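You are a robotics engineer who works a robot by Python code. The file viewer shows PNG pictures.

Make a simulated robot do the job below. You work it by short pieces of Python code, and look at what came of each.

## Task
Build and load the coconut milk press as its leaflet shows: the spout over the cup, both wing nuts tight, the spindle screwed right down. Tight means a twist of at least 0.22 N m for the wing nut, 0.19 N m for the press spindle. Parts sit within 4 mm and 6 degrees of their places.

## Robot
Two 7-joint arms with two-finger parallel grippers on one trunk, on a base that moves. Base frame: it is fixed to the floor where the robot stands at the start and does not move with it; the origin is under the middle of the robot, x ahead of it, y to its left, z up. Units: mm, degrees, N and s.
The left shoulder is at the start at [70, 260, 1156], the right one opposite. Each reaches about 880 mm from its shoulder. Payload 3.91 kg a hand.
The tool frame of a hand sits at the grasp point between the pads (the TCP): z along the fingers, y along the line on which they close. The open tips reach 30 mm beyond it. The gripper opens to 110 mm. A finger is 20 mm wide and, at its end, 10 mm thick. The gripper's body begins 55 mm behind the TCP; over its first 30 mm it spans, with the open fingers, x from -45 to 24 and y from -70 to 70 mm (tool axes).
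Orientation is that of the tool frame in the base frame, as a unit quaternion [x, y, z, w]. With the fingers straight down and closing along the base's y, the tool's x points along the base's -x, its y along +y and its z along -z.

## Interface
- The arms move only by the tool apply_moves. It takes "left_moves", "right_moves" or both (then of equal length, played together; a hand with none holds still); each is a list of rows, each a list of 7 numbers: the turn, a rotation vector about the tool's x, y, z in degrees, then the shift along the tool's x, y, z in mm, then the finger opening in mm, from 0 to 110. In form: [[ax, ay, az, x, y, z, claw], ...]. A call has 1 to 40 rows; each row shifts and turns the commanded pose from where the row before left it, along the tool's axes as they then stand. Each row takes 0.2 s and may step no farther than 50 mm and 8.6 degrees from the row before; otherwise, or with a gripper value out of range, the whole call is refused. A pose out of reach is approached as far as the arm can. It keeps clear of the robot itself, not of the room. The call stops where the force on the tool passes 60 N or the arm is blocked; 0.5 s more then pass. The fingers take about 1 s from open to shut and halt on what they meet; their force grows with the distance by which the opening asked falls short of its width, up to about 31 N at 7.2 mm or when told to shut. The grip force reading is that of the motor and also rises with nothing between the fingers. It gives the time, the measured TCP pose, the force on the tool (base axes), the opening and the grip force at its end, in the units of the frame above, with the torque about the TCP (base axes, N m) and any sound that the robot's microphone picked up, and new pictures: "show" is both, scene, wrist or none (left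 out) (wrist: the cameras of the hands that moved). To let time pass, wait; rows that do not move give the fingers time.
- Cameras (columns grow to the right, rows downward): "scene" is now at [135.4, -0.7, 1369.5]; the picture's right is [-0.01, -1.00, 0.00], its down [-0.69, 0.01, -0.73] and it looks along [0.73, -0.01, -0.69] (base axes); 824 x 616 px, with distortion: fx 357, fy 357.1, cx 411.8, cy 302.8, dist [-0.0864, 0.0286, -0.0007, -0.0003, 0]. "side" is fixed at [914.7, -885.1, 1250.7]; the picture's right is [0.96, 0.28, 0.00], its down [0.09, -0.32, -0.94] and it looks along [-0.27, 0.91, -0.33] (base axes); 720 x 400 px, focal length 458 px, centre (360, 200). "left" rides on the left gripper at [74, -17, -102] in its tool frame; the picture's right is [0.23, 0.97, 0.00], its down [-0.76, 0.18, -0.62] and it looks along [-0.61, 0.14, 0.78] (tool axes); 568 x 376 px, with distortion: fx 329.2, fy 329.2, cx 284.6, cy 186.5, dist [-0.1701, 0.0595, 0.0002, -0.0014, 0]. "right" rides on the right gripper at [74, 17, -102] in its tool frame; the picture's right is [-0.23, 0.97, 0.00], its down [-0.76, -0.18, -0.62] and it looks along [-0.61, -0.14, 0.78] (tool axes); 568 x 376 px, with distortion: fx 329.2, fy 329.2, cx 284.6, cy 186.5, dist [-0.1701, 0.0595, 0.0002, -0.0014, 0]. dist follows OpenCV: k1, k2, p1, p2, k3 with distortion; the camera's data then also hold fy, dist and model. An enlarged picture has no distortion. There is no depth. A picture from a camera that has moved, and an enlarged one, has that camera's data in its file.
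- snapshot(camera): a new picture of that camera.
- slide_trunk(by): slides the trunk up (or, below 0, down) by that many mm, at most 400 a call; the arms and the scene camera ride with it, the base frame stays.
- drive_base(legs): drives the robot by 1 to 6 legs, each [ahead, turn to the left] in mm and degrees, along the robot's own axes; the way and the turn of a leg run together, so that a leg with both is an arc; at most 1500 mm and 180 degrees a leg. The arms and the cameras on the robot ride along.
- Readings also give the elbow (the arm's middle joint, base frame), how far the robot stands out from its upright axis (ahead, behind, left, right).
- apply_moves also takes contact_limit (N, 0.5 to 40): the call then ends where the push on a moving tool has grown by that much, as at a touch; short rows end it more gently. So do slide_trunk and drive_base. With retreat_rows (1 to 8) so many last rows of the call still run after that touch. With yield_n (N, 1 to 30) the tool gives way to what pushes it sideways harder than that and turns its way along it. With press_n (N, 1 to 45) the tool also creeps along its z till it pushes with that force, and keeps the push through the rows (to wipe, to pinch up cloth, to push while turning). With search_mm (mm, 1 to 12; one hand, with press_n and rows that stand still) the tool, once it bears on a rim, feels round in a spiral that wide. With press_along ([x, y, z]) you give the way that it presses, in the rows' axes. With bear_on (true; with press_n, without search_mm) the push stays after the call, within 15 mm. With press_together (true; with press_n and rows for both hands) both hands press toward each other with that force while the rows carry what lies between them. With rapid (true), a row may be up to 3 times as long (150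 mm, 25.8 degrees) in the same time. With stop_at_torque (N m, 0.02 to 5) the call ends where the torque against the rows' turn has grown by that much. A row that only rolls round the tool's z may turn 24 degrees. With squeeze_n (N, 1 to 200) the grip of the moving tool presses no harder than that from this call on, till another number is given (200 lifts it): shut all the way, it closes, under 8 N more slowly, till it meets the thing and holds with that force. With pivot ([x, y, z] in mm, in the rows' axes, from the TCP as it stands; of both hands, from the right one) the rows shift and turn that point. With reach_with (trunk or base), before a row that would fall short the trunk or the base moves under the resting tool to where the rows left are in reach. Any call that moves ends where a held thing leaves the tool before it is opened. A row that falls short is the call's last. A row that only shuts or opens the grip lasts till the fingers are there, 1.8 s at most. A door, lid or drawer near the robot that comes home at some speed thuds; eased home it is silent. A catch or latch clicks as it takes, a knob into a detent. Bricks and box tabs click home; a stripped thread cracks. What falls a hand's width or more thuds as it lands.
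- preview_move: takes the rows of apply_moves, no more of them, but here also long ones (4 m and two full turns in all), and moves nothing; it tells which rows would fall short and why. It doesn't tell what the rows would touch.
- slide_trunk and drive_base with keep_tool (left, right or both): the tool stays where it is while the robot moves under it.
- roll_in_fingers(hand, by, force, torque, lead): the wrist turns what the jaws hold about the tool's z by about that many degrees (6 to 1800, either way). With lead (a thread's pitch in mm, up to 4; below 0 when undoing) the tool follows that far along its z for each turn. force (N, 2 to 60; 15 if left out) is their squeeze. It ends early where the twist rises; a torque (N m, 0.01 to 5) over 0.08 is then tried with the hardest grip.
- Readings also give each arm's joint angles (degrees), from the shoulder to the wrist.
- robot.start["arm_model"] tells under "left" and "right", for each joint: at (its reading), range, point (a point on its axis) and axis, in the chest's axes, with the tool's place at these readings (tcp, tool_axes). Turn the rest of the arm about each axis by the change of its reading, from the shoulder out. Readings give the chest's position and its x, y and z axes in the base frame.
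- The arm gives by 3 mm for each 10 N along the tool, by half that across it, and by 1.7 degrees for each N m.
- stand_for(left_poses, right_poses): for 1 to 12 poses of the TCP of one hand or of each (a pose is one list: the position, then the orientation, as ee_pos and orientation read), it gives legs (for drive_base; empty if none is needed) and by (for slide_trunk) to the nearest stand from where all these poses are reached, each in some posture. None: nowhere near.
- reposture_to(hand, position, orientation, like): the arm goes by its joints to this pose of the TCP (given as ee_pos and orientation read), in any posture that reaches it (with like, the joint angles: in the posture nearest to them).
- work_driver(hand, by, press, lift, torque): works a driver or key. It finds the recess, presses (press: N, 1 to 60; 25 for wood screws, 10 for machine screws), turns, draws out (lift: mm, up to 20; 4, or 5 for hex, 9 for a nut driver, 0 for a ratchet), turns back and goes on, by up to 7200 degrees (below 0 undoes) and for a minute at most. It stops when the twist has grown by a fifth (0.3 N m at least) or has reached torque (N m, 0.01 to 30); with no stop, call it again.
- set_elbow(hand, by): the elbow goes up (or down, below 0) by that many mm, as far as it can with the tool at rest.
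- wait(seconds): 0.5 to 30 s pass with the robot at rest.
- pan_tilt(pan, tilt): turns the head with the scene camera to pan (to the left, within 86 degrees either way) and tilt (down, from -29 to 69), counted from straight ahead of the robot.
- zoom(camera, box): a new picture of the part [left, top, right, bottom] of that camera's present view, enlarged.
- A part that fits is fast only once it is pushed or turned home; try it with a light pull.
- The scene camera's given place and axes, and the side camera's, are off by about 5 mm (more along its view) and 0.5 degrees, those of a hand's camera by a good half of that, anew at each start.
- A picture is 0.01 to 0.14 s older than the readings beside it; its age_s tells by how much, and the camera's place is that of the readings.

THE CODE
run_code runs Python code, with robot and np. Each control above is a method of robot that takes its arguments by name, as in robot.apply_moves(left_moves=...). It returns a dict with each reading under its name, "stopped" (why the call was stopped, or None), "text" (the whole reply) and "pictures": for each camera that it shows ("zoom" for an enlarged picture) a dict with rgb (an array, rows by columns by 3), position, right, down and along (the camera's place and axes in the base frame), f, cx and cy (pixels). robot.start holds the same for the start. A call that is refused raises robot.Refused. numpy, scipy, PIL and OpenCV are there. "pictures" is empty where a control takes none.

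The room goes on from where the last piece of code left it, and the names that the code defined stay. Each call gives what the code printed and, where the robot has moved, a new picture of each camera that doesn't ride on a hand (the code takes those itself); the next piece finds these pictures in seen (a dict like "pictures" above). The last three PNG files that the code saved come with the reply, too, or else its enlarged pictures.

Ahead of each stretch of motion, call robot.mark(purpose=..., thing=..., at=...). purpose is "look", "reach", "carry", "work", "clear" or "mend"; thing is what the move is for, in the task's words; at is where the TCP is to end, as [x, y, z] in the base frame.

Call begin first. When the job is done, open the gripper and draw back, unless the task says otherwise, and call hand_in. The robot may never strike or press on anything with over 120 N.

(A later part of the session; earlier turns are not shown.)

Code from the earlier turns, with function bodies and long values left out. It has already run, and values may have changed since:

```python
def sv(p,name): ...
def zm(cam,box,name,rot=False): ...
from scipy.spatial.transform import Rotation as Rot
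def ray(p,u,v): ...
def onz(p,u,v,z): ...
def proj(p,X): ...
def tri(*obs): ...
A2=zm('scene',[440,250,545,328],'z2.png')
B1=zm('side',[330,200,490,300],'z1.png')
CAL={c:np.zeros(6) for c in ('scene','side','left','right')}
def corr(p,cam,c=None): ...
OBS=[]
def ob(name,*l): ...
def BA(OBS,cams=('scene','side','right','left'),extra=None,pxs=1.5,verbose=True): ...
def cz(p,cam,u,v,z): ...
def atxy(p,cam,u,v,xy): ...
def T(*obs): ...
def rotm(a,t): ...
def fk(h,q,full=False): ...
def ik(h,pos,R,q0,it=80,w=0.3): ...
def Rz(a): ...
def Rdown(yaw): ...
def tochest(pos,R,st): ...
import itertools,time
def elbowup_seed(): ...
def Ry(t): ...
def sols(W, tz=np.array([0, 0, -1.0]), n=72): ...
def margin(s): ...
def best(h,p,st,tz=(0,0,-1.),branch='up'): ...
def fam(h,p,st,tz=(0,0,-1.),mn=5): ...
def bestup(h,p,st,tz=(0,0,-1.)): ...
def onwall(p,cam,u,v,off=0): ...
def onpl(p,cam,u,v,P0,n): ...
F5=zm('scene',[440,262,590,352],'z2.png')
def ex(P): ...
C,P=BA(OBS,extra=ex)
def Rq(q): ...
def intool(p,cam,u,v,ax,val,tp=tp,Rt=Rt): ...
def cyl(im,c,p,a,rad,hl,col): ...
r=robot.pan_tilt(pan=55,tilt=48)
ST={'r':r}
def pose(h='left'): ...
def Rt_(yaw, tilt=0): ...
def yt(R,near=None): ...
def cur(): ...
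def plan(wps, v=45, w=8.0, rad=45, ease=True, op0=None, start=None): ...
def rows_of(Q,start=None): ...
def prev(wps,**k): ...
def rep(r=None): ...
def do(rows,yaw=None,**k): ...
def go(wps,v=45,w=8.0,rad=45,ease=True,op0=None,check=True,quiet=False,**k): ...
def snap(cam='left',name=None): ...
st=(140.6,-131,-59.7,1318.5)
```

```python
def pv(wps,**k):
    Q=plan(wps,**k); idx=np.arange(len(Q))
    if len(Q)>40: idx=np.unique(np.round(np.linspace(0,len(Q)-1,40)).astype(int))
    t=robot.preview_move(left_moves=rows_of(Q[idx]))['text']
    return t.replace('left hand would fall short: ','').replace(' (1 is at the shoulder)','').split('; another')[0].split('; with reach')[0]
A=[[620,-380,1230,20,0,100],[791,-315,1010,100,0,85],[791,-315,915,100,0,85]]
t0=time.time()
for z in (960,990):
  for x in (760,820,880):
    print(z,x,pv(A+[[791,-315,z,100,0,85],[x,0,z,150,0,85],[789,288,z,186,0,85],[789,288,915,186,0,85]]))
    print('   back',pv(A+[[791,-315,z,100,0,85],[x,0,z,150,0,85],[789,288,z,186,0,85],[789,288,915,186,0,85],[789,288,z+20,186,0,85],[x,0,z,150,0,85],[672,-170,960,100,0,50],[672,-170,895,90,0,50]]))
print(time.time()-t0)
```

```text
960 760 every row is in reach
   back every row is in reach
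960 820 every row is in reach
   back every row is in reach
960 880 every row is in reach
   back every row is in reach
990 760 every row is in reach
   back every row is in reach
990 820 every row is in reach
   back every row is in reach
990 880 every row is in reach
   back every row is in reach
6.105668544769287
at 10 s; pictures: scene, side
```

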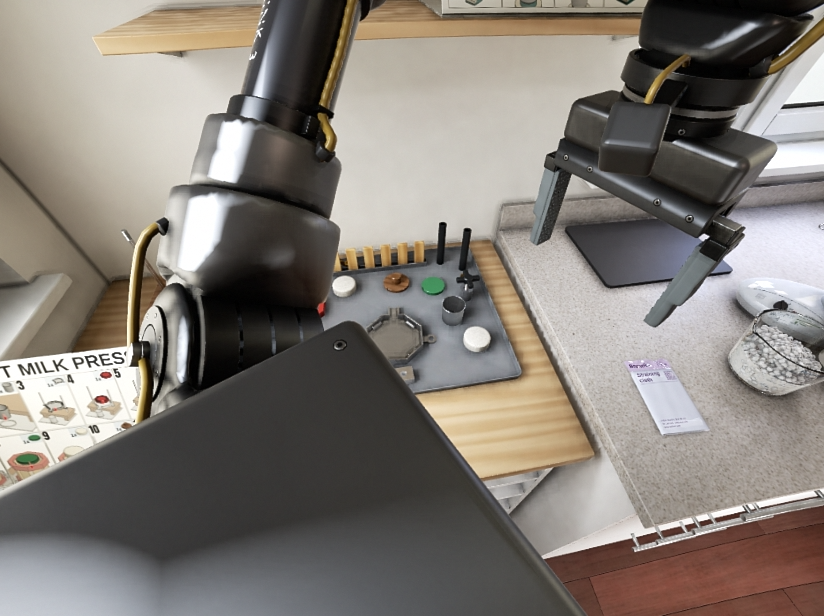

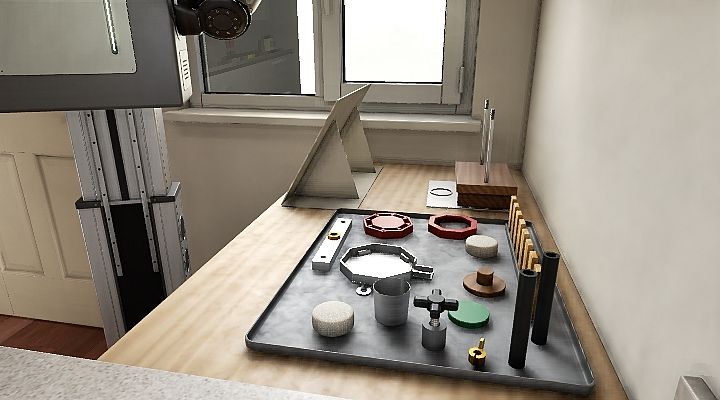

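```python
robot.mark(purpose='reach',thing='cup',at=[791,-315,917])
r=go([[640,-370,1210,25,0,95],[791,-315,1040,120,0,80],[791,-315,995,125,0,80]],rad=[120,25])
H1=snap('left','h1.png')
```

```text
stop: None | tcp [ 791.7 -317.1  996.1] yaw 125.08 tilt -0.00 roll -0.26 open 80.0 grip 0.0 F [-0.1, -0.3, 0.7] M [-0.03, -0.02, -0.01]
   q [105.3, 57.1, -127.0, 97.1, -65.3, 5.2, -46.8] elbow [776.9, -102.5, 1358.1] chest z 1316.2 t 15.8
   >> left joints allow a turn about the tool's z of: [130.0, -220.0]
   err [ 0.7 -2.1  1.1]
at 16 s; pictures: scene, side, h1.png
```

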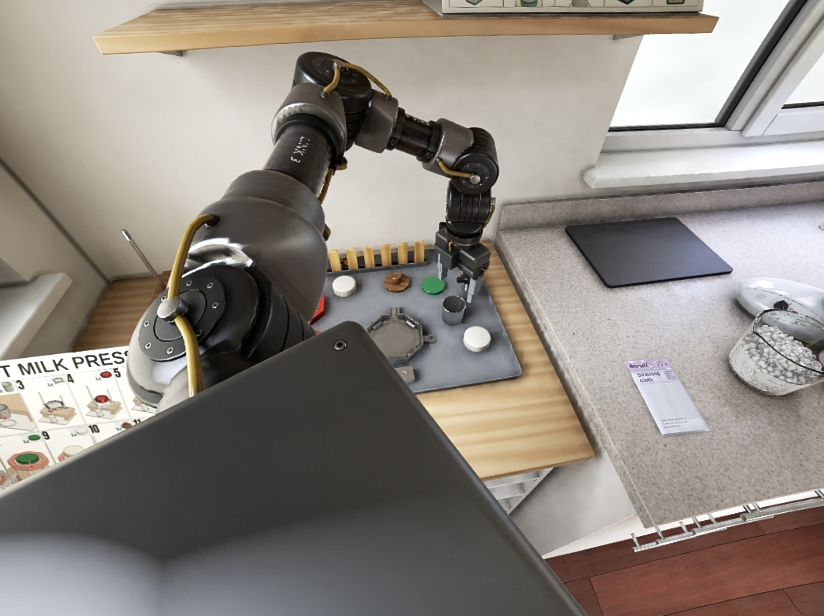

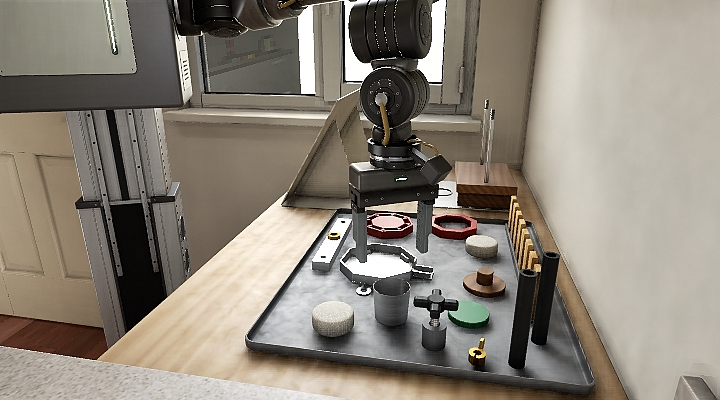

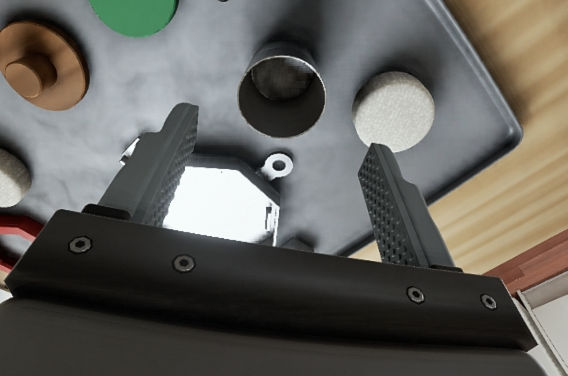

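```python
Ha=zm('left',[215,30,365,190],'z1.png')
Hb=zm('side',[335,190,455,270],'z2.png')
Hc=zm('scene',[405,225,520,340],'z3.png')
print(r['text'])
c=corr(Ha,'left'); print(proj(c,[P['cupTop'],P['earR']]), proj(corr(H1,'left'),[P['folTop']]))
tp,Rt=pose()
tips=np.array([tp+Rt@[x,y,30] for y in (-40,-50,40,50) for x in (-10,10)])
print(proj(corr(Hb,'side'),tips)); print(proj(corr(Hc,'scene'),tips)); print(proj(corr(Hc,'scene'),[P['cupTop'],P['green'],P['earR'],P['tube2']]))
```

```text
time: 15.8
left_ee_pos: [791.7, -317.1, 996.1]
left_orientation: [0.887, -0.461, 0.001, -0.002]
left_contact_force: [-0.1, -0.3, 0.7]
left_moment: [-0.03, -0.02, -0.01]
left_opening: 80.0
left_finger_force: 0.0
left_joint angles: [105.3, 57.1, -127.0, 97.1, -65.3, 5.2, -46.8]
left_elbow: [776.9, -102.5, 1358.1]
right_ee_pos: [155.3, -520.6, 1364.9]
right_orientation: [0.497, 0.868, 0.0, 0.001]
right_contact_force: [0.9, -0.9, -0.8]
right_moment: [-0.05, 0.02, 0.01]
right_opening: 110.1
right_finger_force: 0.1
right_joint angles: [144.3, 30.3, -91.2, 125.2, -82.2, 53.2, -171.7]
right_elbow: [-87.3, -579.3, 1594.4]
left joints allow a turn about the tool's z of: [130.0, -220.0]
trunk travel left (down, up): [-827.0, 113.0]
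robot x, y, heading: [139.2, -132.9, -60.0]
stands out: [587.0, 284.0, 645.0, 486.0]
chest position: [140.1, -132.7, 1316.2]
chest axes: [[0.5045, -0.8634, 0.0], [0.8634, 0.5045, 0.0], [0.0, 0.0, 1.0]]
head pan, tilt: [55.1, 48.1]
[[273.5 151.3]
 [264.2 307.3]] [[24.2 72.5]]
[[462.  286.6]
 [492.3 315.4]
 [493.4 281.7]
 [524.4 310.2]
 [200.5 327.9]
 [224.4 358.9]
 [166.4 333.2]
 [189.4 364.5]]
[[295.2 294.8]
 [329.6 274.2]
 [279.3 282.1]
 [313.7 261.8]
 [429.6 402.1]
 [464.4 379.2]
 [447.5 416.3]
 [482.3 393.1]]
[[362.8 420.8]
 [254.5 319.8]
 [244.8 601.8]
 [437.6  28.1]]
at 16 s; pictures: z1.png, z2.png, z3.png
```

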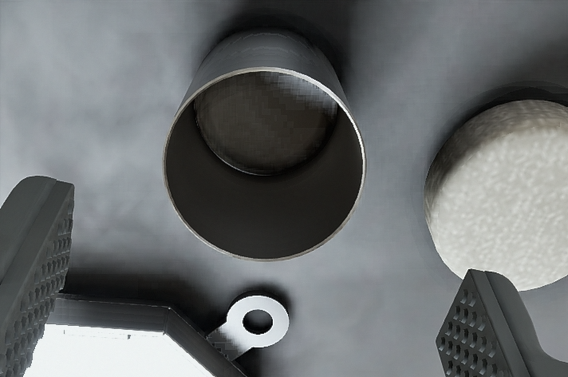

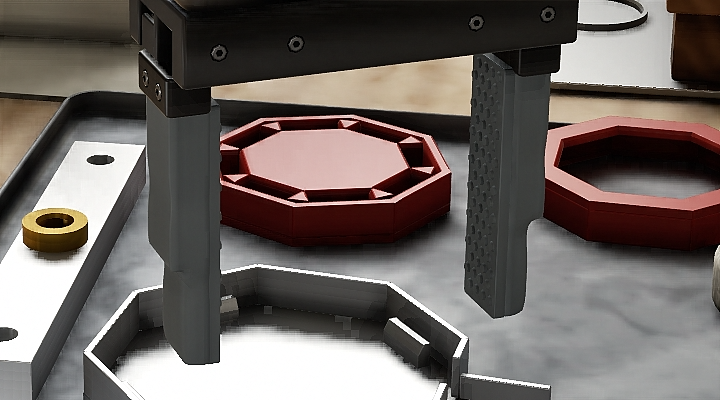

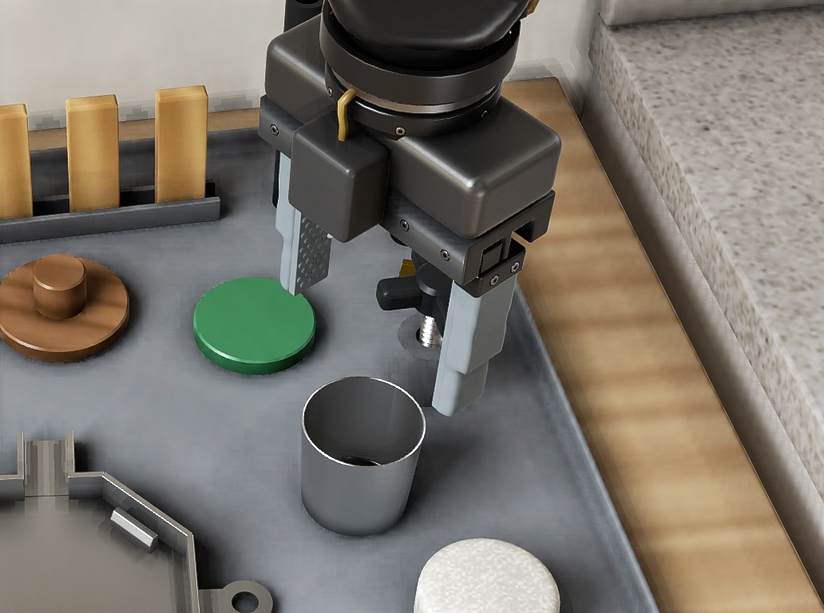

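```python
ob('cupTop',('left',Ha,265,162),('scene',Hc,364,420.5)); ob('earR',('left',Ha,257,321),('scene',Hc,247,602)); ob('folTop',('left',H1,21.5,77),('scene',Hc,59,272)); ob('green',('scene',Hc,254,320))
r=go([[791.3,-315,917,125,0,74]],v=35)
r=do([[0,0,0,0,0,0,0]],squeeze_n=18); rep()
H2=snap('left','h1.png')
```

```text
stop: None | tcp [ 790.  -312.3  915.3] yaw 125.08 tilt 0.21 roll 0.15 open 74.0 grip 0.0 F [-0.1, 0.3, -0.4] M [0.0, 0.04, 0.02]
   q [92.8, 55.8, -125.1, 91.8, -57.0, 0.6, -49.5] elbow [774.8, -112.1, 1309.1] chest z 1315.8 t 17.5
   >> left joints allow a turn about the tool's z of: [130.0, -230.0]
   err [-1.3  2.7 -1.7]
stop: None | tcp [ 789.7 -312.4  915.2] yaw 125.08 tilt 0.11 roll 0.20 open 52.9 grip 17.0 F [0.0, 0.1, -0.5] M [0.01, -0.02, 0.0]
   q [92.8, 55.7, -125.0, 91.8, -57.0, 0.7, -49.5] elbow [773.8, -113.0, 1309.3] chest z 1315.8 t 18.6
   >> left joints allow a turn about the tool's z of: [130.0, -230.0]
at 19 s; pictures: scene, side, h1.png
```

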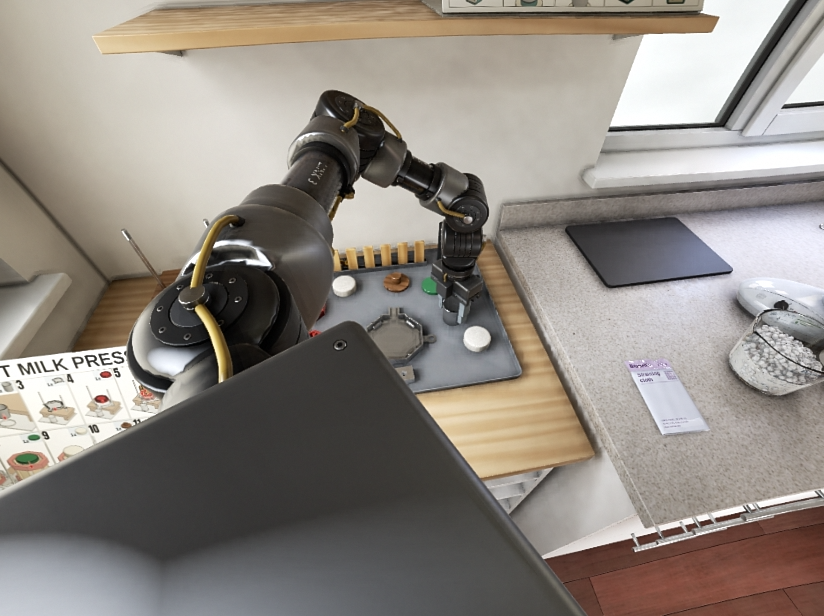

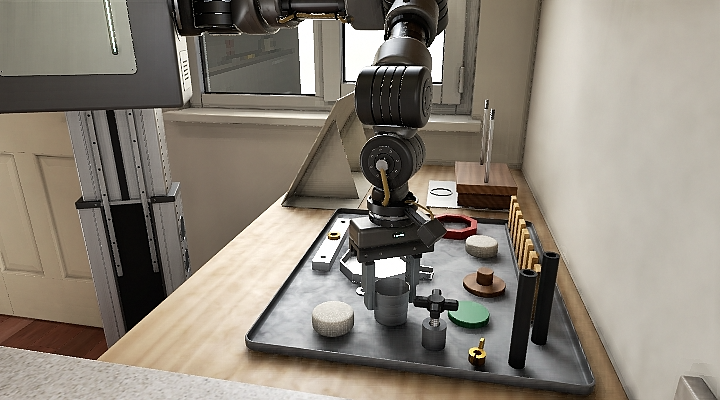

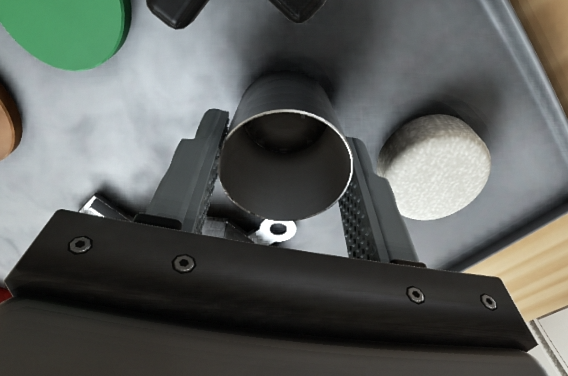

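```python
Hd=zm('left',[205,90,365,255],'z1.png')
print(ST['r']['right_ee_pos'],ST['r']['chest position'])
# commanded pose, integrated
ST['cmd']=(np.array([790.6,-312.9,915.9]),Rt_(125,0.1))
def cmdstate():
    p,R=ST['cmd']; y,t,ro=yt(R,ST['yaw']); return np.r_[p,y,t,ST.get('op',ST['r']['left_opening'])]
def integ(p,R,rows):
    for a in rows:
        p=p+R@np.array(a[3:6]); R=R@Rot.from_rotvec(np.radians(a[:3])).as_matrix()
    return p,R
LOG=[]
def do(rows,yaw=None,**k):
    r=robot.apply_moves(left_moves=rows,**k); ST['r']=r; ST['op']=rows[-1][6]
    ST['yaw']=yt(pose()[1],ST['yaw'] if yaw is None else yaw)[0]
    if r['stopped'] or any(x in k for x in ('press_n','yield_n')): ST['cmd']=pose()
    else: ST['cmd']=integ(*ST['cmd'],rows)
    LOG.append((r['time'],ST['cmd'],pose(),r['left_joint angles'])); return r
ST['op']=0
def mk(wps,op0=None,**k):
    s=cmdstate()
    if op0 is not None: s[5]=op0
    return plan(wps,start=s,**k)
def pv(wps,**k):
    Q=mk(wps,**k); idx=np.arange(len(Q))
    if len(Q)>40: idx=np.unique(np.round(np.linspace(0,len(Q)-1,40)).astype(int))
    t=robot.preview_move(left_moves=rows_of(Q[idx],ST['cmd']))['text']
    return '%d rows: '%len(Q)+t.replace('left hand would fall short: ','').replace(' (1 is at the shoulder)','').split('; another')[0].split('; with reach')[0]
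def dev():
    p,R=pose(); pc,Rc=ST['cmd']; return p-pc,np.degrees(Rot.from_matrix(R@Rc.T).as_rotvec())
def go(wps,v=45,w=8.0,rad=45,ease=True,op0=None,check=True,quiet=False,**k):
    Q=mk(wps,v=v,w=w,rad=rad,ease=ease,op0=op0); rows=rows_of(Q,ST['cmd']); assert len(rows)<=40,len(rows)
    if check:
        t=robot.preview_move(left_moves=rows)['text']
        if 'every row is in reach' not in t: raise RuntimeError(t)
    r=do(rows,yaw=Q[-1][3],**k)
    if not quiet: rep(); d=dev(); print('   meas-cmd',d[0],np.round(d[1],2).tolist(),'right',r['right_ee_pos'])
    return r
robot.mark(purpose='carry',thing='cup',at=[790,287,918])
r=go([[790,-312,975,127,0,0],[765,0,975,150,0,0],[762,220,975,178,0,0],[786,286,970,186,0,0]],rad=[35,80,40])
H3=snap('left','h1.png')
```

```text
[155.4, -520.6, 1364.9] [140.3, -132.8, 1315.8]
stop: None | tcp [786.5 285.7 968.7] yaw 185.84 tilt -0.10 roll -0.23 open 52.9 grip 18.3 F [0.3, 0.3, -0.4] M [-0.03, 0.0, 0.01]
   q [79.8, 126.8, -111.7, 80.7, -61.6, 10.4, -69.0] elbow [574.6, 273.5, 1339.4] chest z 1314.8 t 22.3
   >> left joints allow a turn about the tool's z of: [150.0, -250.0]
   meas-cmd [ 0.5 -0.3 -1.3] [0.22, 0.13, -0.16] right [155.8, -519.9, 1364.1]
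at 22 s; pictures: scene, side, z1.png, h1.png
```

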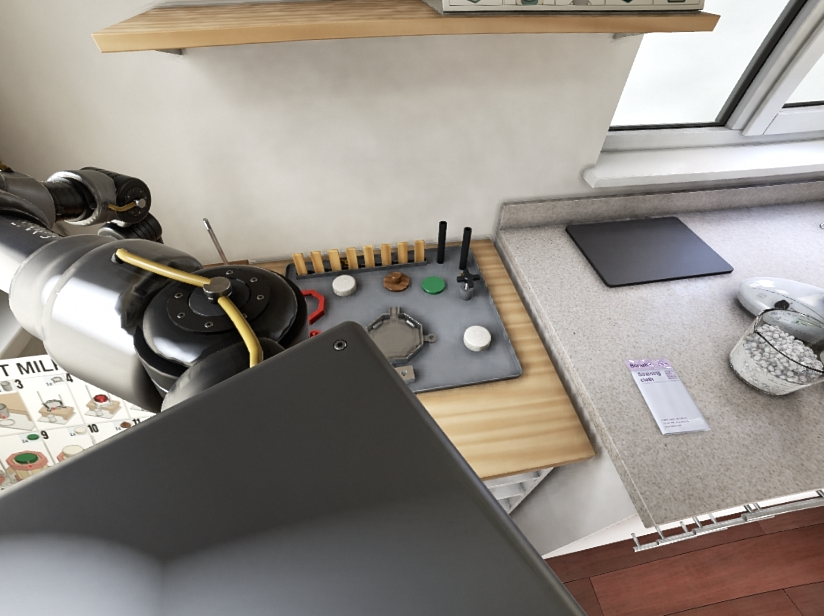

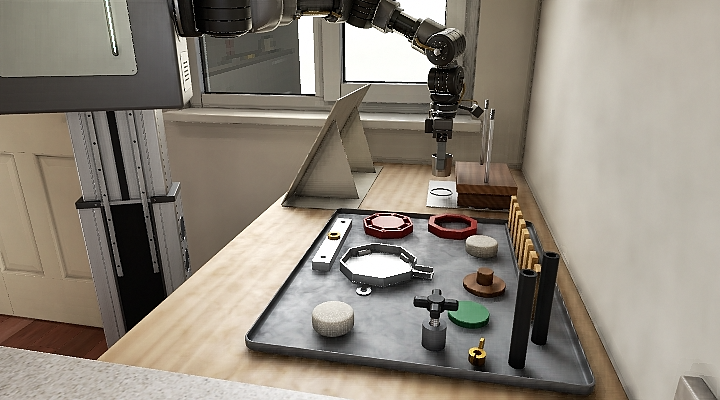

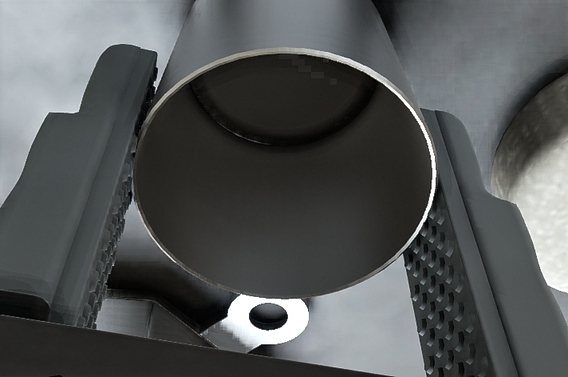

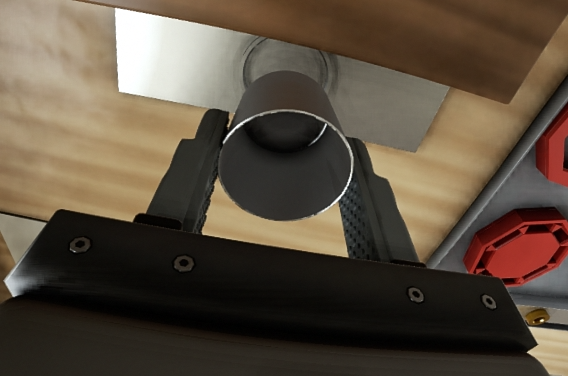

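```python
He=zm('left',[215,15,365,115],'z1.png')
Hf=zm('side',[410,140,500,212],'z2.png')
Hg=zm('left',[90,0,540,200],'z3.png')
```

```text
at 22 s; pictures: z1.png, z2.png, z3.png
```

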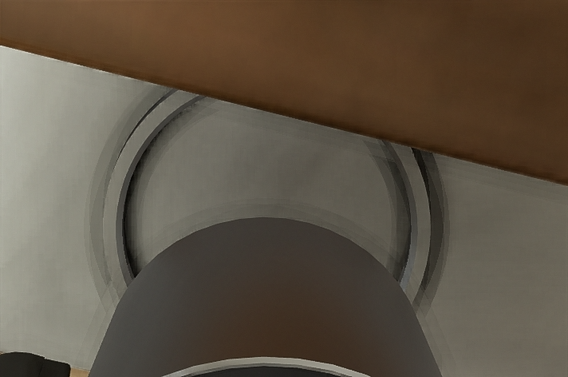

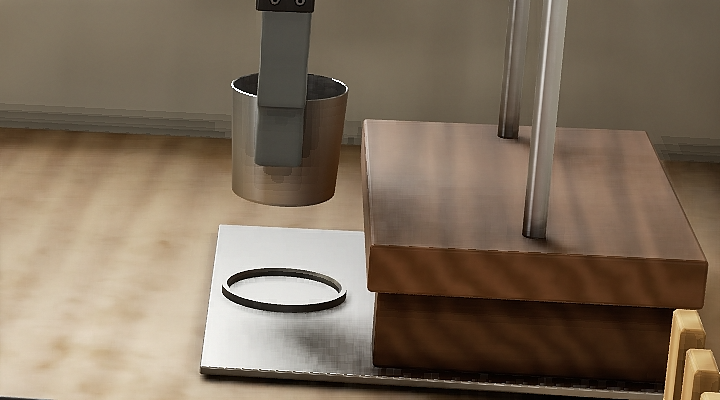

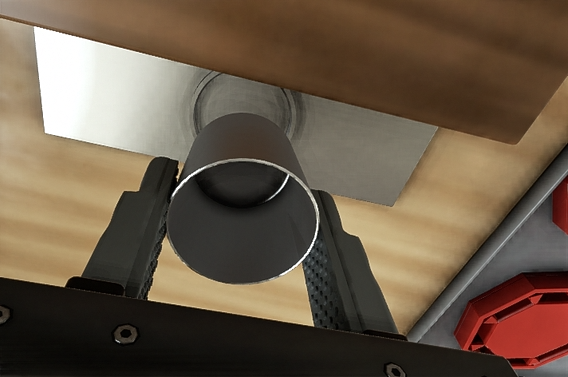

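```python
ob('earR',('left',Hd,269,316.5))
ob('plFL',('left',Hg,45,133),('side',Hf,219,225)); ob('plFR',('left',Hg,392,206.5),('side',Hf,201,367))
ob('blkFR',('left',Hg,518,144.5),('side',Hf,368,246)); ob('blkFL',('side',Hf,363,120)); ob('rodNfoot',('side',Hf,535,234.5)); ob('rodFfoot',('side',Hf,508,136))
ob('barNut',('left',H3,537,316))
FIX={}
tp1=np.array([791.7,-317.1,996.1]);R1=Rq([0.887,-0.461,0.001,-0.002])
FIX['tipA']=tp1+R1@[-10,-40,30]; FIX['tipB']=tp1+R1@[10,-40,30]
ob('tipA',('side',Hb,464,290),('scene',Hc,296,295)); ob('tipB',('side',Hb,494,318),('scene',Hc,329,276),('left',Ha,73,181))
def ex2(P):
    e=ex(P)+[(P['plFL'][2]-P['plFR'][2])/.3]
    for k,v in FIX.items(): e+=list((P[k]-v)/.8)
    return e
C,P=BA(OBS,extra=ex2); CAL.update(C); print(FIX)
def fitc(p,cam,pts,z):
    Q=np.array([cz(p,cam,u,v,z) for u,v in pts])[:,:2]
    A=np.c_[2*Q,np.ones(len(Q))]; s=np.linalg.lstsq(A,(Q**2).sum(1),rcond=None)[0]; c=s[:2]; rr=np.sqrt(s[2]+c@c)
    return c,round(rr,2),np.round(np.linalg.norm(Q-c,axis=1)-rr,2)
for z in (865,868): 
    print('ring outer',z,fitc(He,'left',[(178,90),(140,130),(117,180),(115,235),(122,280),(412,148),(428,190),(430,240),(418,300)],z))
    print('side',cz(Hf,'side',222,287,z),cz(Hf,'side',347,290,z))
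tp,Rt=pose(); zc0=tp[2]-0.7
print('cup rim',fitc(Hd,'left',[(133,180),(160,105),(220,61),(290,47),(370,67),(425,125),(437,180),(400,257),(300,298),(220,285),(160,245)],914.5))
print('cup side',atxy(Hf,'side',231,84,[762,283]),atxy(Hf,'side',349,87,[816,289]),cz(Hf,'side',232,188,915.5),cz(Hf,'side',335,191,915.5))
```

```text
scene [-5.94, -0.76, 0.92, 0.55, -0.19, -0.14]
side [-1.67, -0.65, -1.14, -0.16, -0.07, 0.24]
right [-2.18, 0.9, -0.58, -0.07, -0.22, -0.01]
left [1.59, -3.51, -1.78, -0.09, 0.24, 0.16]
barC1 [631.9   1.2 880.6] [0.4, 0.6, 0.7, 0.4]
barC2 [ 655.1 -207.3  880.4] [0.5, 0.7, 0.6, 0.3]
barHL [618.4 -19.9 880.5] [0.4, 0.1, 0.0, 0.2]
barHR [ 637.1 -189.1  880.6] [0.1, 0.7, 0.1, 0.4]
barNut [ 628.4 -104.5  889.5] [1.0, 1.0, 1.0, 2.0, 0.5, 2.0]
blkBR [977.2 196.9 923.9] [0.6, 0.5, 0.4]
blkFL [815.7 398.8 923.8] [0.2, 0.6, 0.5]
blkFR [838.2 180.6 923.8] [0.2, 1.2, 1.4, 0.8]
cake1 [909.1 -52.7 885.4] [0.1, 0.1]
cupTop [ 791.5 -315.4  914.9] [0.8, 1.2, 0.4, 1.3, 0.3]
earL [738.  -88.1 867.5] [0.4, 0.3, 0.1]
earR [ 732.8 -258.3  867.5] [0.4, 0.9, 0.5, 1.6, 1.2, 0.5]
folTop [ 919.5 -187.6  893.2] [0.7, 0.3, 0.6, 0.1, 0.9, 0.2]
green [ 900.9 -282.1  871.4] [0.4, 0.1, 0.1, 0.4]
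hoopC [845.2  44.  881.7] [0.3, 0.4]
leafTR [ 569.7   97.7 1122.9] [0.6, 0.7, 0.4]
plFL [745.5 391.7 864.1] [0.1, 0.1]
plFR [769.  173.9 864.1] [0.7, 0.5]
redC [710.4   7.8 881. ] [0.8, 1.9]
rodF [ 887.6  383.  1100.1] [0.6, 0.7]
rodFfoot [887.6 383.1 924.2] [0.9, 0.7, 0.3]
rodN [ 905.7  213.6 1100. ] [0.2, 0.8, 0.3]
rodNfoot [905.7 213.5 924.8] [0.4, 0.2, 0.5]
spin [ 859.7 -359.9  932.8] [0.2, 0.2, 0.2]
stave0 [963.8  60.6 944.7] [0.8, 0.3, 0.4]
stave7 [ 989.4 -252.3  944.8] [0.6, 1.2, 0.8]
tipA [ 819.2 -286.   966.3] [0.2, 0.3]
tipB [ 830.2 -301.4  966.3] [0.9, 0.5, 2.1]
tube1 [ 997.1 -313.2  992.6] [0.1, 0.2, 0.2]
tube2 [ 966.4 -371.2  992.6] [0.4, 0.3, 0.4]
{'tipA': array([ 818.8, -285.9,  966.3]), 'tipB': array([ 830.3, -302.2,  966.3])}
ring outer 865 (array([791.3, 285.5]), np.float64(29.37), array([ 0.5,  0.2,  0.1, -0.6, -0.1, -0.4, -0.3, -0.4,  0.8]))
side [762.4 285.9 865. ] [820.9 297.5 865. ]
ring outer 868 (array([792.3, 285.9]), np.float64(28.95), array([ 0.5,  0.2,  0.1, -0.6, -0.1, -0.3, -0.3, -0.4,  0.8]))
side [763.5 276.8 868. ] [821.6 288.4 868. ]
cup rim (array([ 790.6, -315.2]), np.float64(26.76), array([ 0. , -0.2,  0. ,  0.3,  0.2, -0.4, -0.3,  0.3,  0.2, -0.3,  0. ]))
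cup side [762.3 283.  966.2] [816.3 289.  966.9] [765.1 283.9 915.5] [812.7 291.8 915.5]
at 22 s; pictures: none, as the robot has not moved
```

```python
r=go([[788.8,285.8,950,186,0,0],[788.8,285.8,926,186,0,0]],v=30,rad=10)
r=go([[788.8,285.8,914,186,0,0]],v=4,ease=False,contact_limit=3)
Hh=zm('side',[410,150,500,212],'z2.png'); Hi=zm('left',[180,20,390,230],'z1.png')
```

```text
stop: None | tcp [787.4 285.1 924.4] yaw 185.84 tilt -0.10 roll -0.23 open 52.9 grip 18.0 F [-0.2, 0.9, 0.2] M [0.01, -0.02, -0.01]
   q [87.6, 124.6, -121.1, 76.2, -58.3, 8.6, -70.7] elbow [585.7, 269.6, 1307.8] chest z 1317.1 t 23.4
   >> left joints allow a turn about the tool's z of: [140.0, -250.0]
   meas-cmd [-1.4 -0.7 -1.6] [0.22, 0.13, -0.16] right [155.3, -520.3, 1363.9]
stop: stopped in row 3 (left hand): the force on the tool changed by as much as was asked; the commanded pose now lies on the row's line, as far along as the tool got | tcp [789.  285.2 917.9] yaw 185.84 tilt -0.10 roll -0.23 open 52.9 grip 18.0 F [1.0, -0.3, 0.1] M [0.0, 0.02, 0.01]
   q [88.4, 124.3, -122.6, 75.5, -57.4, 8.7, -70.8] elbow [584.7, 266.0, 1304.7] chest z 1317.2 t 24.6
   >> left joints allow a turn about the tool's z of: [140.0, -260.0]
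   >> stopped in row 3 (left hand): the force on the tool changed by as much as was asked; the commanded pose now lies on the row's line, as far along as the tool got
   meas-cmd [0. 0. 0.] [0.0, 0.0, 0.0] right [156.0, -520.1, 1364.0]
at 25 s; pictures: scene, side, z2.png, z1.png
```

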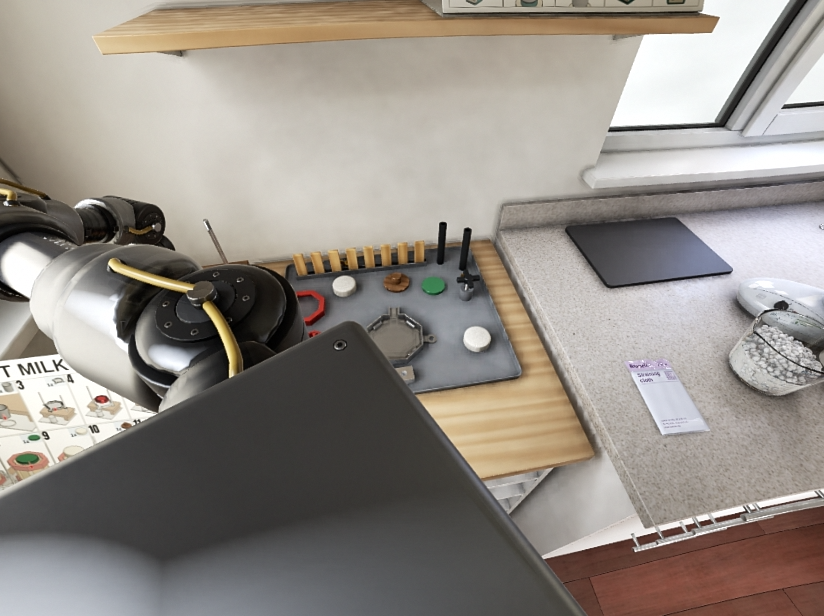

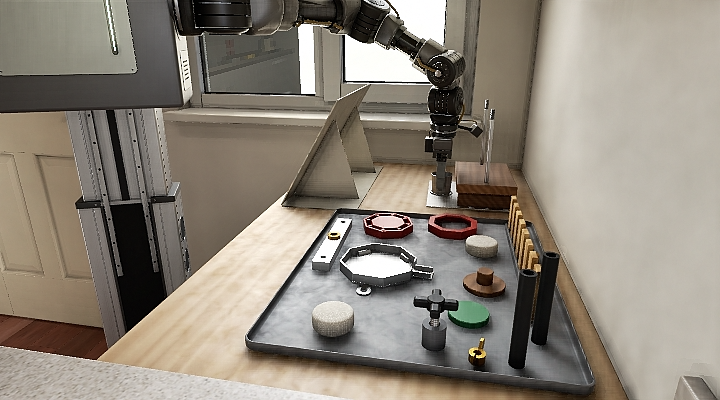

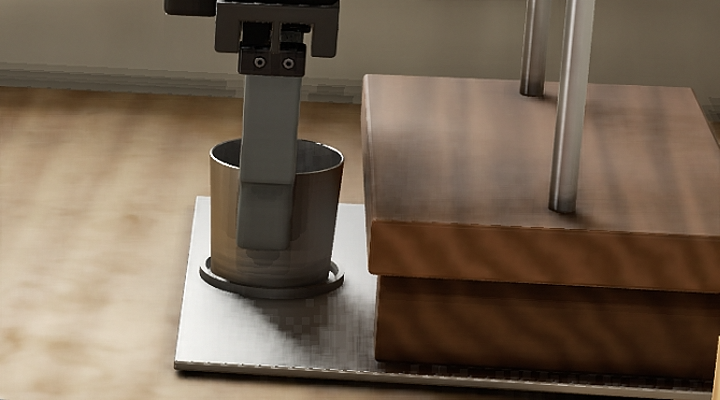

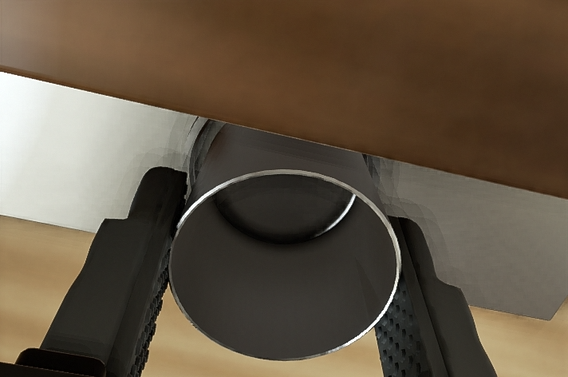

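```python
import re
def do(rows,yaw=None,**k):
    r=robot.apply_moves(left_moves=rows,**k); ST['r']=r; ST['op']=rows[-1][6]
    ST['yaw']=yt(pose()[1],ST['yaw'] if yaw is None else yaw)[0]
    if any(x in k for x in ('press_n','yield_n')): ST['cmd']=pose()
    elif r['stopped']:
        m=re.search(r'in row (\d+)',r['stopped'])
        if m and "row's line" in r['stopped'] and 'retreat_rows' not in k:
            n=int(m.group(1)); p0,R0=integ(*ST['cmd'],rows[:n-1]); p1,R1=integ(p0,R0,rows[n-1:n]); d=p1-p0
            t=(pose()[0]-p0)@d/(d@d) if d@d>1e-6 else 0
            turn=np.linalg.norm(rows[n-1][:3])>0.3
            ST['cmd']=(p0+t*d,pose()[1] if turn else R1); ST['op']=rows[n-1][6]
        else: ST['cmd']=pose()
    else: ST['cmd']=integ(*ST['cmd'],rows)
    LOG.append((r['time'],ST['cmd'],pose(),r['left_joint angles'])); return r
ST['cmd']=(np.array([788.8,285.8,917.9]),Rt_(186,0))
def grip(op,**k):
    r=do([[0,0,0,0,0,0,op]],**k); rep(); return r
robot.mark(purpose='clear',thing='cup',at=[786,286,965])
grip(72)
robot.mark(purpose='reach',thing='drip tray',at=[673.4,-171.3,897.5])
W=[[787,286,975,186,0,72],[762,215,980,175,0,60],[755,0,975,130,0,30],[673.4,-171.3,965,88.3,0,14],[673.4,-171.3,935,88.3,0,12]]
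print(pv(W+[[673.4,-171.3,897.5,88.3,0,12]]))
r=go(W,rad=[20,40,80,25])
H4=snap('left','h1.png'); Hj=zm('left',[150,30,420,230],'z1.png')
```

```text
stop: None | tcp [789.1 285.4 917.6] yaw 185.96 tilt -0.36 roll 0.33 open 71.7 grip 0.1 F [-0.1, -0.3, 0.5] M [-0.04, 0.0, -0.01]
   q [88.6, 124.2, -122.8, 75.0, -57.4, 9.5, -71.2] elbow [588.2, 267.3, 1302.4] chest z 1317.2 t 25.1
   >> left joints allow a turn about the tool's z of: [140.0, -260.0]
17 rows: every row is in reach
stop: None | tcp [ 673.4 -170.8  936.3] yaw 88.22 tilt 0.33 roll 0.32 open 11.7 grip 0.1 F [0.9, 0.0, -1.0] M [0.03, -0.03, 0.02]
   q [71.9, 77.7, -98.7, 129.7, -71.2, -19.3, -73.2] elbow [767.6, 33.5, 1279.7] chest z 1317.3 t 29.1
   >> left joints allow a turn about the tool's z of: [100.0, -240.0]
   meas-cmd [0.  0.5 1.3] [-0.32, 0.33, -0.08] right [156.4, -519.8, 1363.8]
at 29 s; pictures: scene, side, h1.png, z1.png
```

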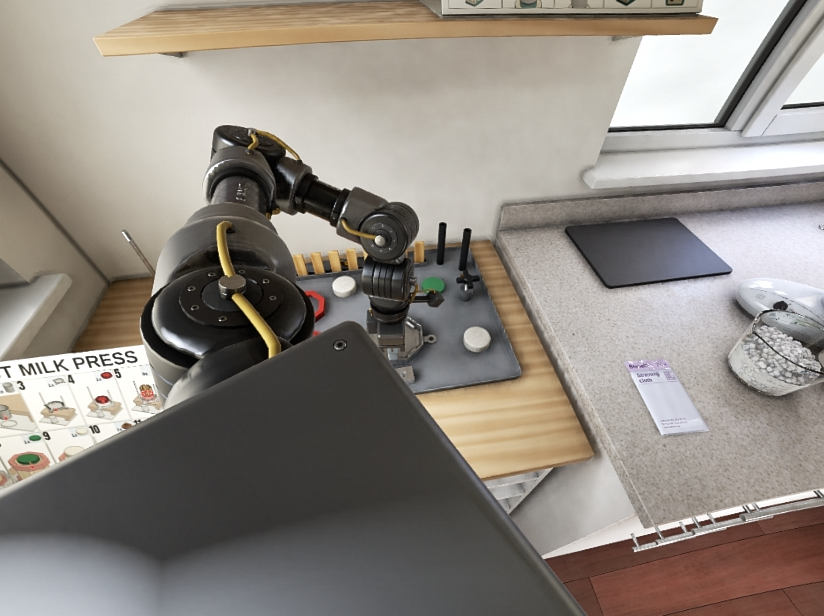

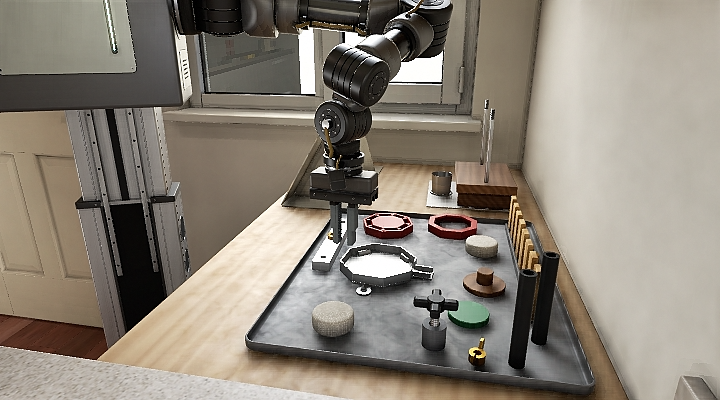

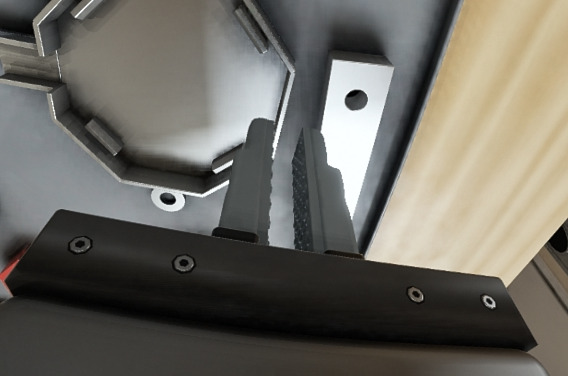

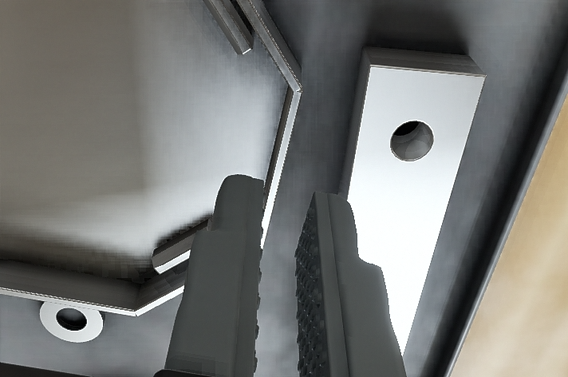

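```python
Hk=zm('left',[0,0,240,230],'z1.png'); Hl=zm('side',[325,225,445,300],'z2.png')
ob('earL',('left',Hj,71,319)); ob('barHR',('left',Hj,411.5,140.5)); ob('barC2',('left',Hj,369,66))
ob('trC1',('left',Hj,302,91),('scene',A2,546,393),('scene',F5,638,397))   # back wall, right outer corner
ob('trC2',('scene',A2,345,390),('scene',F5,511,373),('side',B1,79,240))
ob('trC3',('left',Hj,135,316),('scene',A2,190,300),('scene',F5,424,290),('side',B1,117,190))
C,P=BA(OBS,extra=ex2,verbose=False); CAL.update(C)
for k in C: print(k,np.round(C[k],2).tolist())
for k in ('earL','earR','trC1','trC2','trC3','barHR','barHL','barC2','rodN','rodF'): print(k,P[k],[np.round(proj(corr(p,c),P[k])[0]-(u,v),1).tolist() for n,c,p,u,v in OBS if n==k])
```

```text
scene [-7.4, -0.24, 1.93, 0.64, -0.08, -0.1]
side [-1.25, -0.43, -1.14, -0.14, -0.02, 0.27]
right [-1.84, 1.23, -0.06, -0.09, -0.21, 0.01]
left [1.68, -4.67, -3.51, -0.12, 0.17, 0.14]
earL [739.1 -88.2 867.3] [[0.3, -0.5], [-0.0, 0.7], [0.4, 0.2], [-0.4, 0.9]]
earR [ 733.8 -258.6  867.3] [[0.7, 0.8], [-0.2, -0.4], [0.8, -0.8], [-0.7, -2.0], [-1.4, 1.0], [-0.2, 0.5]]
trC1 [ 672.1 -197.1  882.7] [[0.0, 0.0], [-0.1, 0.4], [0.2, -0.4]]
trC2 [ 689.7 -149.9  864.4] [[1.4, 10.3], [-0.2, -0.6], [69.1, -3.0]]
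trC3 [ 712.4 -108.3  881.4] [[0.8, -1.4], [0.4, -0.7], [-0.7, 3.1], [100.8, -16.6]]
barHR [ 637.9 -188.8  880.6] [[-0.1, -0.2], [0.4, 0.9], [-0.2, -0.1], [-0.0, 0.3], [0.3, -0.3]]
barHL [619.3 -19.6 880.6] [[-0.9, -0.4], [-0.6, 0.4], [-0.1, 0.1], [-0.1, 0.1]]
barC2 [ 655.8 -206.8  880.5] [[-1.1, -1.3], [-1.0, -1.2], [-0.6, -0.5], [-1.2, -0.7], [0.8, -2.1]]
rodN [ 907.1  213.5 1100. ] [[0.3, -0.1], [0.5, -0.9], [-0.4, -0.1]]
rodF [ 889.2  382.8 1100. ] [[0.0, 0.8], [0.8, -0.3]]
at 29 s; pictures: z1.png, z2.png
```

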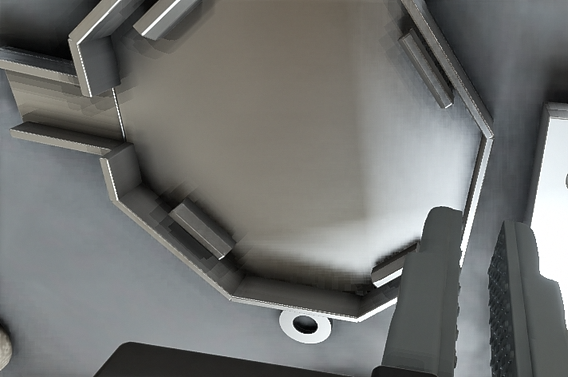

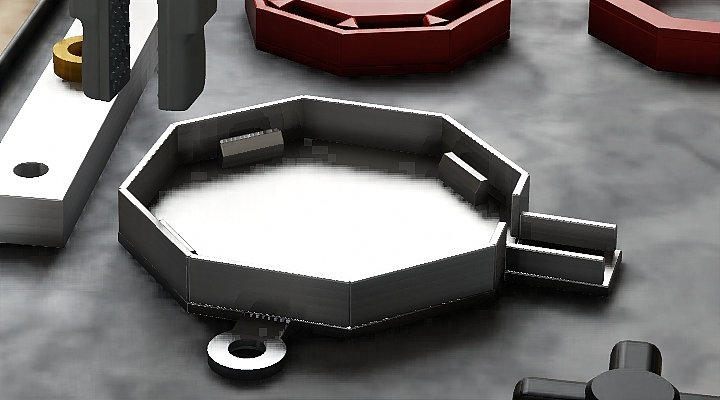

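```python
OBS[:]=[o for o in OBS if not (o[0] in('trC2','trC3') and o[1]=='side')]
for n,uv in dict(trC1=(119,189),trC2=(172,124),trC3=(303,96),trC4=(443,115),trC5=(529,173),trC7=(351,281),trC8=(189,257),earR=(247,349.5),barHR=(31,169)).items(): ob(n,('side',Hl,*uv))
for n,uv in dict(trC4=(230,299),trC5=(110,199),trC6=(68,40)).items(): ob(n,('left',Hk,*uv))
for n,uv in dict(trC4=(178,179),trC5=(297,103),trC6=(469,106),trC7=(623,186),trC8=(661,303)).items(): ob(n,('scene',A2,*uv))
def ex3(P): return ex2(P)+[(P['trC%d'%i][2]-P['trC1'][2])/.3 for i in range(2,9)]
C,P=BA(OBS,extra=ex3,verbose=False); CAL.update(C)
for k in C: print(k,np.round(C[k],2).tolist())
def show(*ks):
    for k in ks: print(k,P[k],[np.round(proj(corr(p,c),P[k])[0]-(u,v),1).tolist() for n,c,p,u,v in OBS if n==k])
show('earL','earR',*['trC%d'%i for i in range(1,9)],'rodN','rodF','tipA','tipB')
tc=(P['earL']+P['earR'])/2; d=P['earL']-P['earR']; ty=np.degrees(np.arctan2(-d[0],d[1])); print(tc,ty,np.linalg.norm(d))
print(np.array([Rz(ty).T@(P['trC%d'%i]-tc) for i in range(1,9)]))
print('ear hole',fitc(Hj,'left',[(57,315),(66,308),(86,322),(76,330)],867.3), fitc(Hd,'left',[(249,316),(267,303),(288,317),(270,330)],867.3))
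print('floor',atxy(Hl,'side',351,328,P['trC7']),'bar hole',fitc(Hj,'left',[(390,143),(412,120),(433,138),(411,161)],880.6))
```

```text
scene [-7.48, -0.59, 2.1, 0.62, -0.07, -0.09]
side [-1.33, -0.55, -1.57, -0.15, -0.02, 0.3]
right [-1.81, 1.21, -0.06, -0.09, -0.21, 0.02]
left [1.89, -4.41, -3.77, -0.09, 0.14, 0.12]
earL [739.1 -88.2 867.2] [[0.3, -0.6], [-0.2, 0.8], [0.2, 0.3], [-0.4, 0.3]]
earR [ 733.7 -258.6  867.2] [[1.0, 1.1], [0.2, -0.4], [0.9, -0.6], [-0.6, -2.3], [-1.4, 1.2], [-0.2, -0.2], [-0.1, -2.0]]
trC1 [ 672.  -197.1  882.6] [[-0.2, -0.3], [-0.0, 0.8], [0.1, -0.3], [0.2, -0.5]]
trC2 [ 673.8 -144.7  882.6] [[0.9, -0.0], [-1.0, -0.3], [-0.0, -0.1]]
trC3 [ 712.2 -108.3  882.5] [[0.9, 0.3], [0.7, -3.2], [-0.2, 1.8], [0.8, -1.2]]
trC4 [ 764.3 -110.9  882.6] [[1.4, -0.8], [0.6, 0.4], [0.9, 0.4]]
trC5 [ 800.7 -149.7  882.7] [[-1.1, 1.1], [-0.7, -0.2], [-1.0, 0.2]]
trC6 [ 798.9 -200.8  882.7] [[-0.2, -0.1], [-0.2, 0.5]]
trC7 [ 760.7 -237.7  882.7] [[-0.8, 1.0], [-0.6, -0.8]]
trC8 [ 708.4 -236.1  882.7] [[0.2, 0.3], [-0.1, 0.4]]
rodN [ 907.   213.4 1099.9] [[0.2, -0.1], [0.4, -0.8], [-0.3, -0.1]]
rodF [ 889.1  382.6 1099.9] [[-0.0, 0.9], [0.8, -0.3]]
tipA [ 819.9 -286.   966.3] [[-0.6, -0.4], [-0.1, 0.7]]
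tipB [ 831.  -301.6  966.3] [[-1.1, -0.8], [-0.4, -0.0], [0.7, -1.1]]
[ 736.4 -173.4  867.2] -1.8400796238261639 170.4801834079281
[[-63.6 -25.7  15.4]
 [-63.5  26.6  15.4]
 [-26.3  64.3  15.3]
 [ 25.8  63.4  15.4]
 [ 63.6  25.7  15.5]
 [ 63.3 -25.4  15.4]
 [ 26.4 -63.4  15.4]
 [-25.9 -63.6  15.5]]
ear hole (array([738.8, -88.4]), np.float64(5.59), array([-0.1,  0.1, -0.1,  0.1])) (array([ 733.7, -258.5]), np.float64(5.78), array([ 0., -0.,  0., -0.]))
floor [ 761.2 -237.6  866.6] bar hole (array([ 637.7, -188.5]), np.float64(6.19), array([-0.1,  0.1, -0.1,  0.1]))
at 29 s; pictures: none, as the robot has not moved
```

```python
r=go([[673.9,-171.6,906,88.2,0,12]],v=25,quiet=True)
r=go([[673.9,-171.6,897.5,88.2,0,12]],v=4,ease=False,contact_limit=3)
grip(0,squeeze_n=200)
GP=pose(); T0=zm('left',[0,0,340,260],'z1.png')
robot.mark(purpose='carry',thing='drip tray',at=[959,305,960])
r=go([[673.9,-171.6,935,88.2,0,0]],v=20)
T1=zm('left',[0,0,340,260],'z2.png'); T2=zm('side',[325,195,445,290],'z3.png')
```

```text
stop: None | tcp [ 673.8 -168.9  900.8] yaw 88.22 tilt 0.17 roll 0.32 open 11.7 grip 0.1 F [-0.2, -0.1, 0.1] M [0.01, 0.0, -0.02]
   q [66.6, 75.9, -100.3, 125.1, -64.8, -22.8, -77.7] elbow [765.4, 25.9, 1264.4] chest z 1317.3 t 31.0
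   >> left joints allow a turn about the tool's z of: [90.0, -250.0]
   meas-cmd [-0.1  2.7  3.3] [-0.16, 0.33, 0.02] right [156.6, -519.5, 1364.0]
stop: None | tcp [ 674.1 -168.8  900.5] yaw 88.22 tilt 0.16 roll 0.16 open 2.6 grip 31.1 F [-0.1, 0.0, -0.3] M [0.02, -0.03, 0.03]
   q [66.6, 75.9, -100.3, 125.0, -64.8, -22.8, -77.7] elbow [765.4, 25.9, 1264.4] chest z 1317.3 t 31.8
   >> left joints allow a turn about the tool's z of: [90.0, -250.0]
stop: None | tcp [ 673.2 -169.   937.1] yaw 88.05 tilt 0.09 roll 0.57 open 2.6 grip 31.0 F [0.2, 0.0, -3.1] M [0.01, 0.13, -0.02]
   q [71.0, 78.1, -97.3, 129.7, -71.7, -18.8, -73.5] elbow [767.7, 33.8, 1279.1] chest z 1317.3 t 33.1
   >> left joints allow a turn about the tool's z of: [100.0, -240.0]
   meas-cmd [-0.7  2.6  2.1] [-0.07, 0.57, -0.14] right [156.7, -519.3, 1364.0]
at 33 s; pictures: scene, side, z1.png, z2.png, z3.png
```

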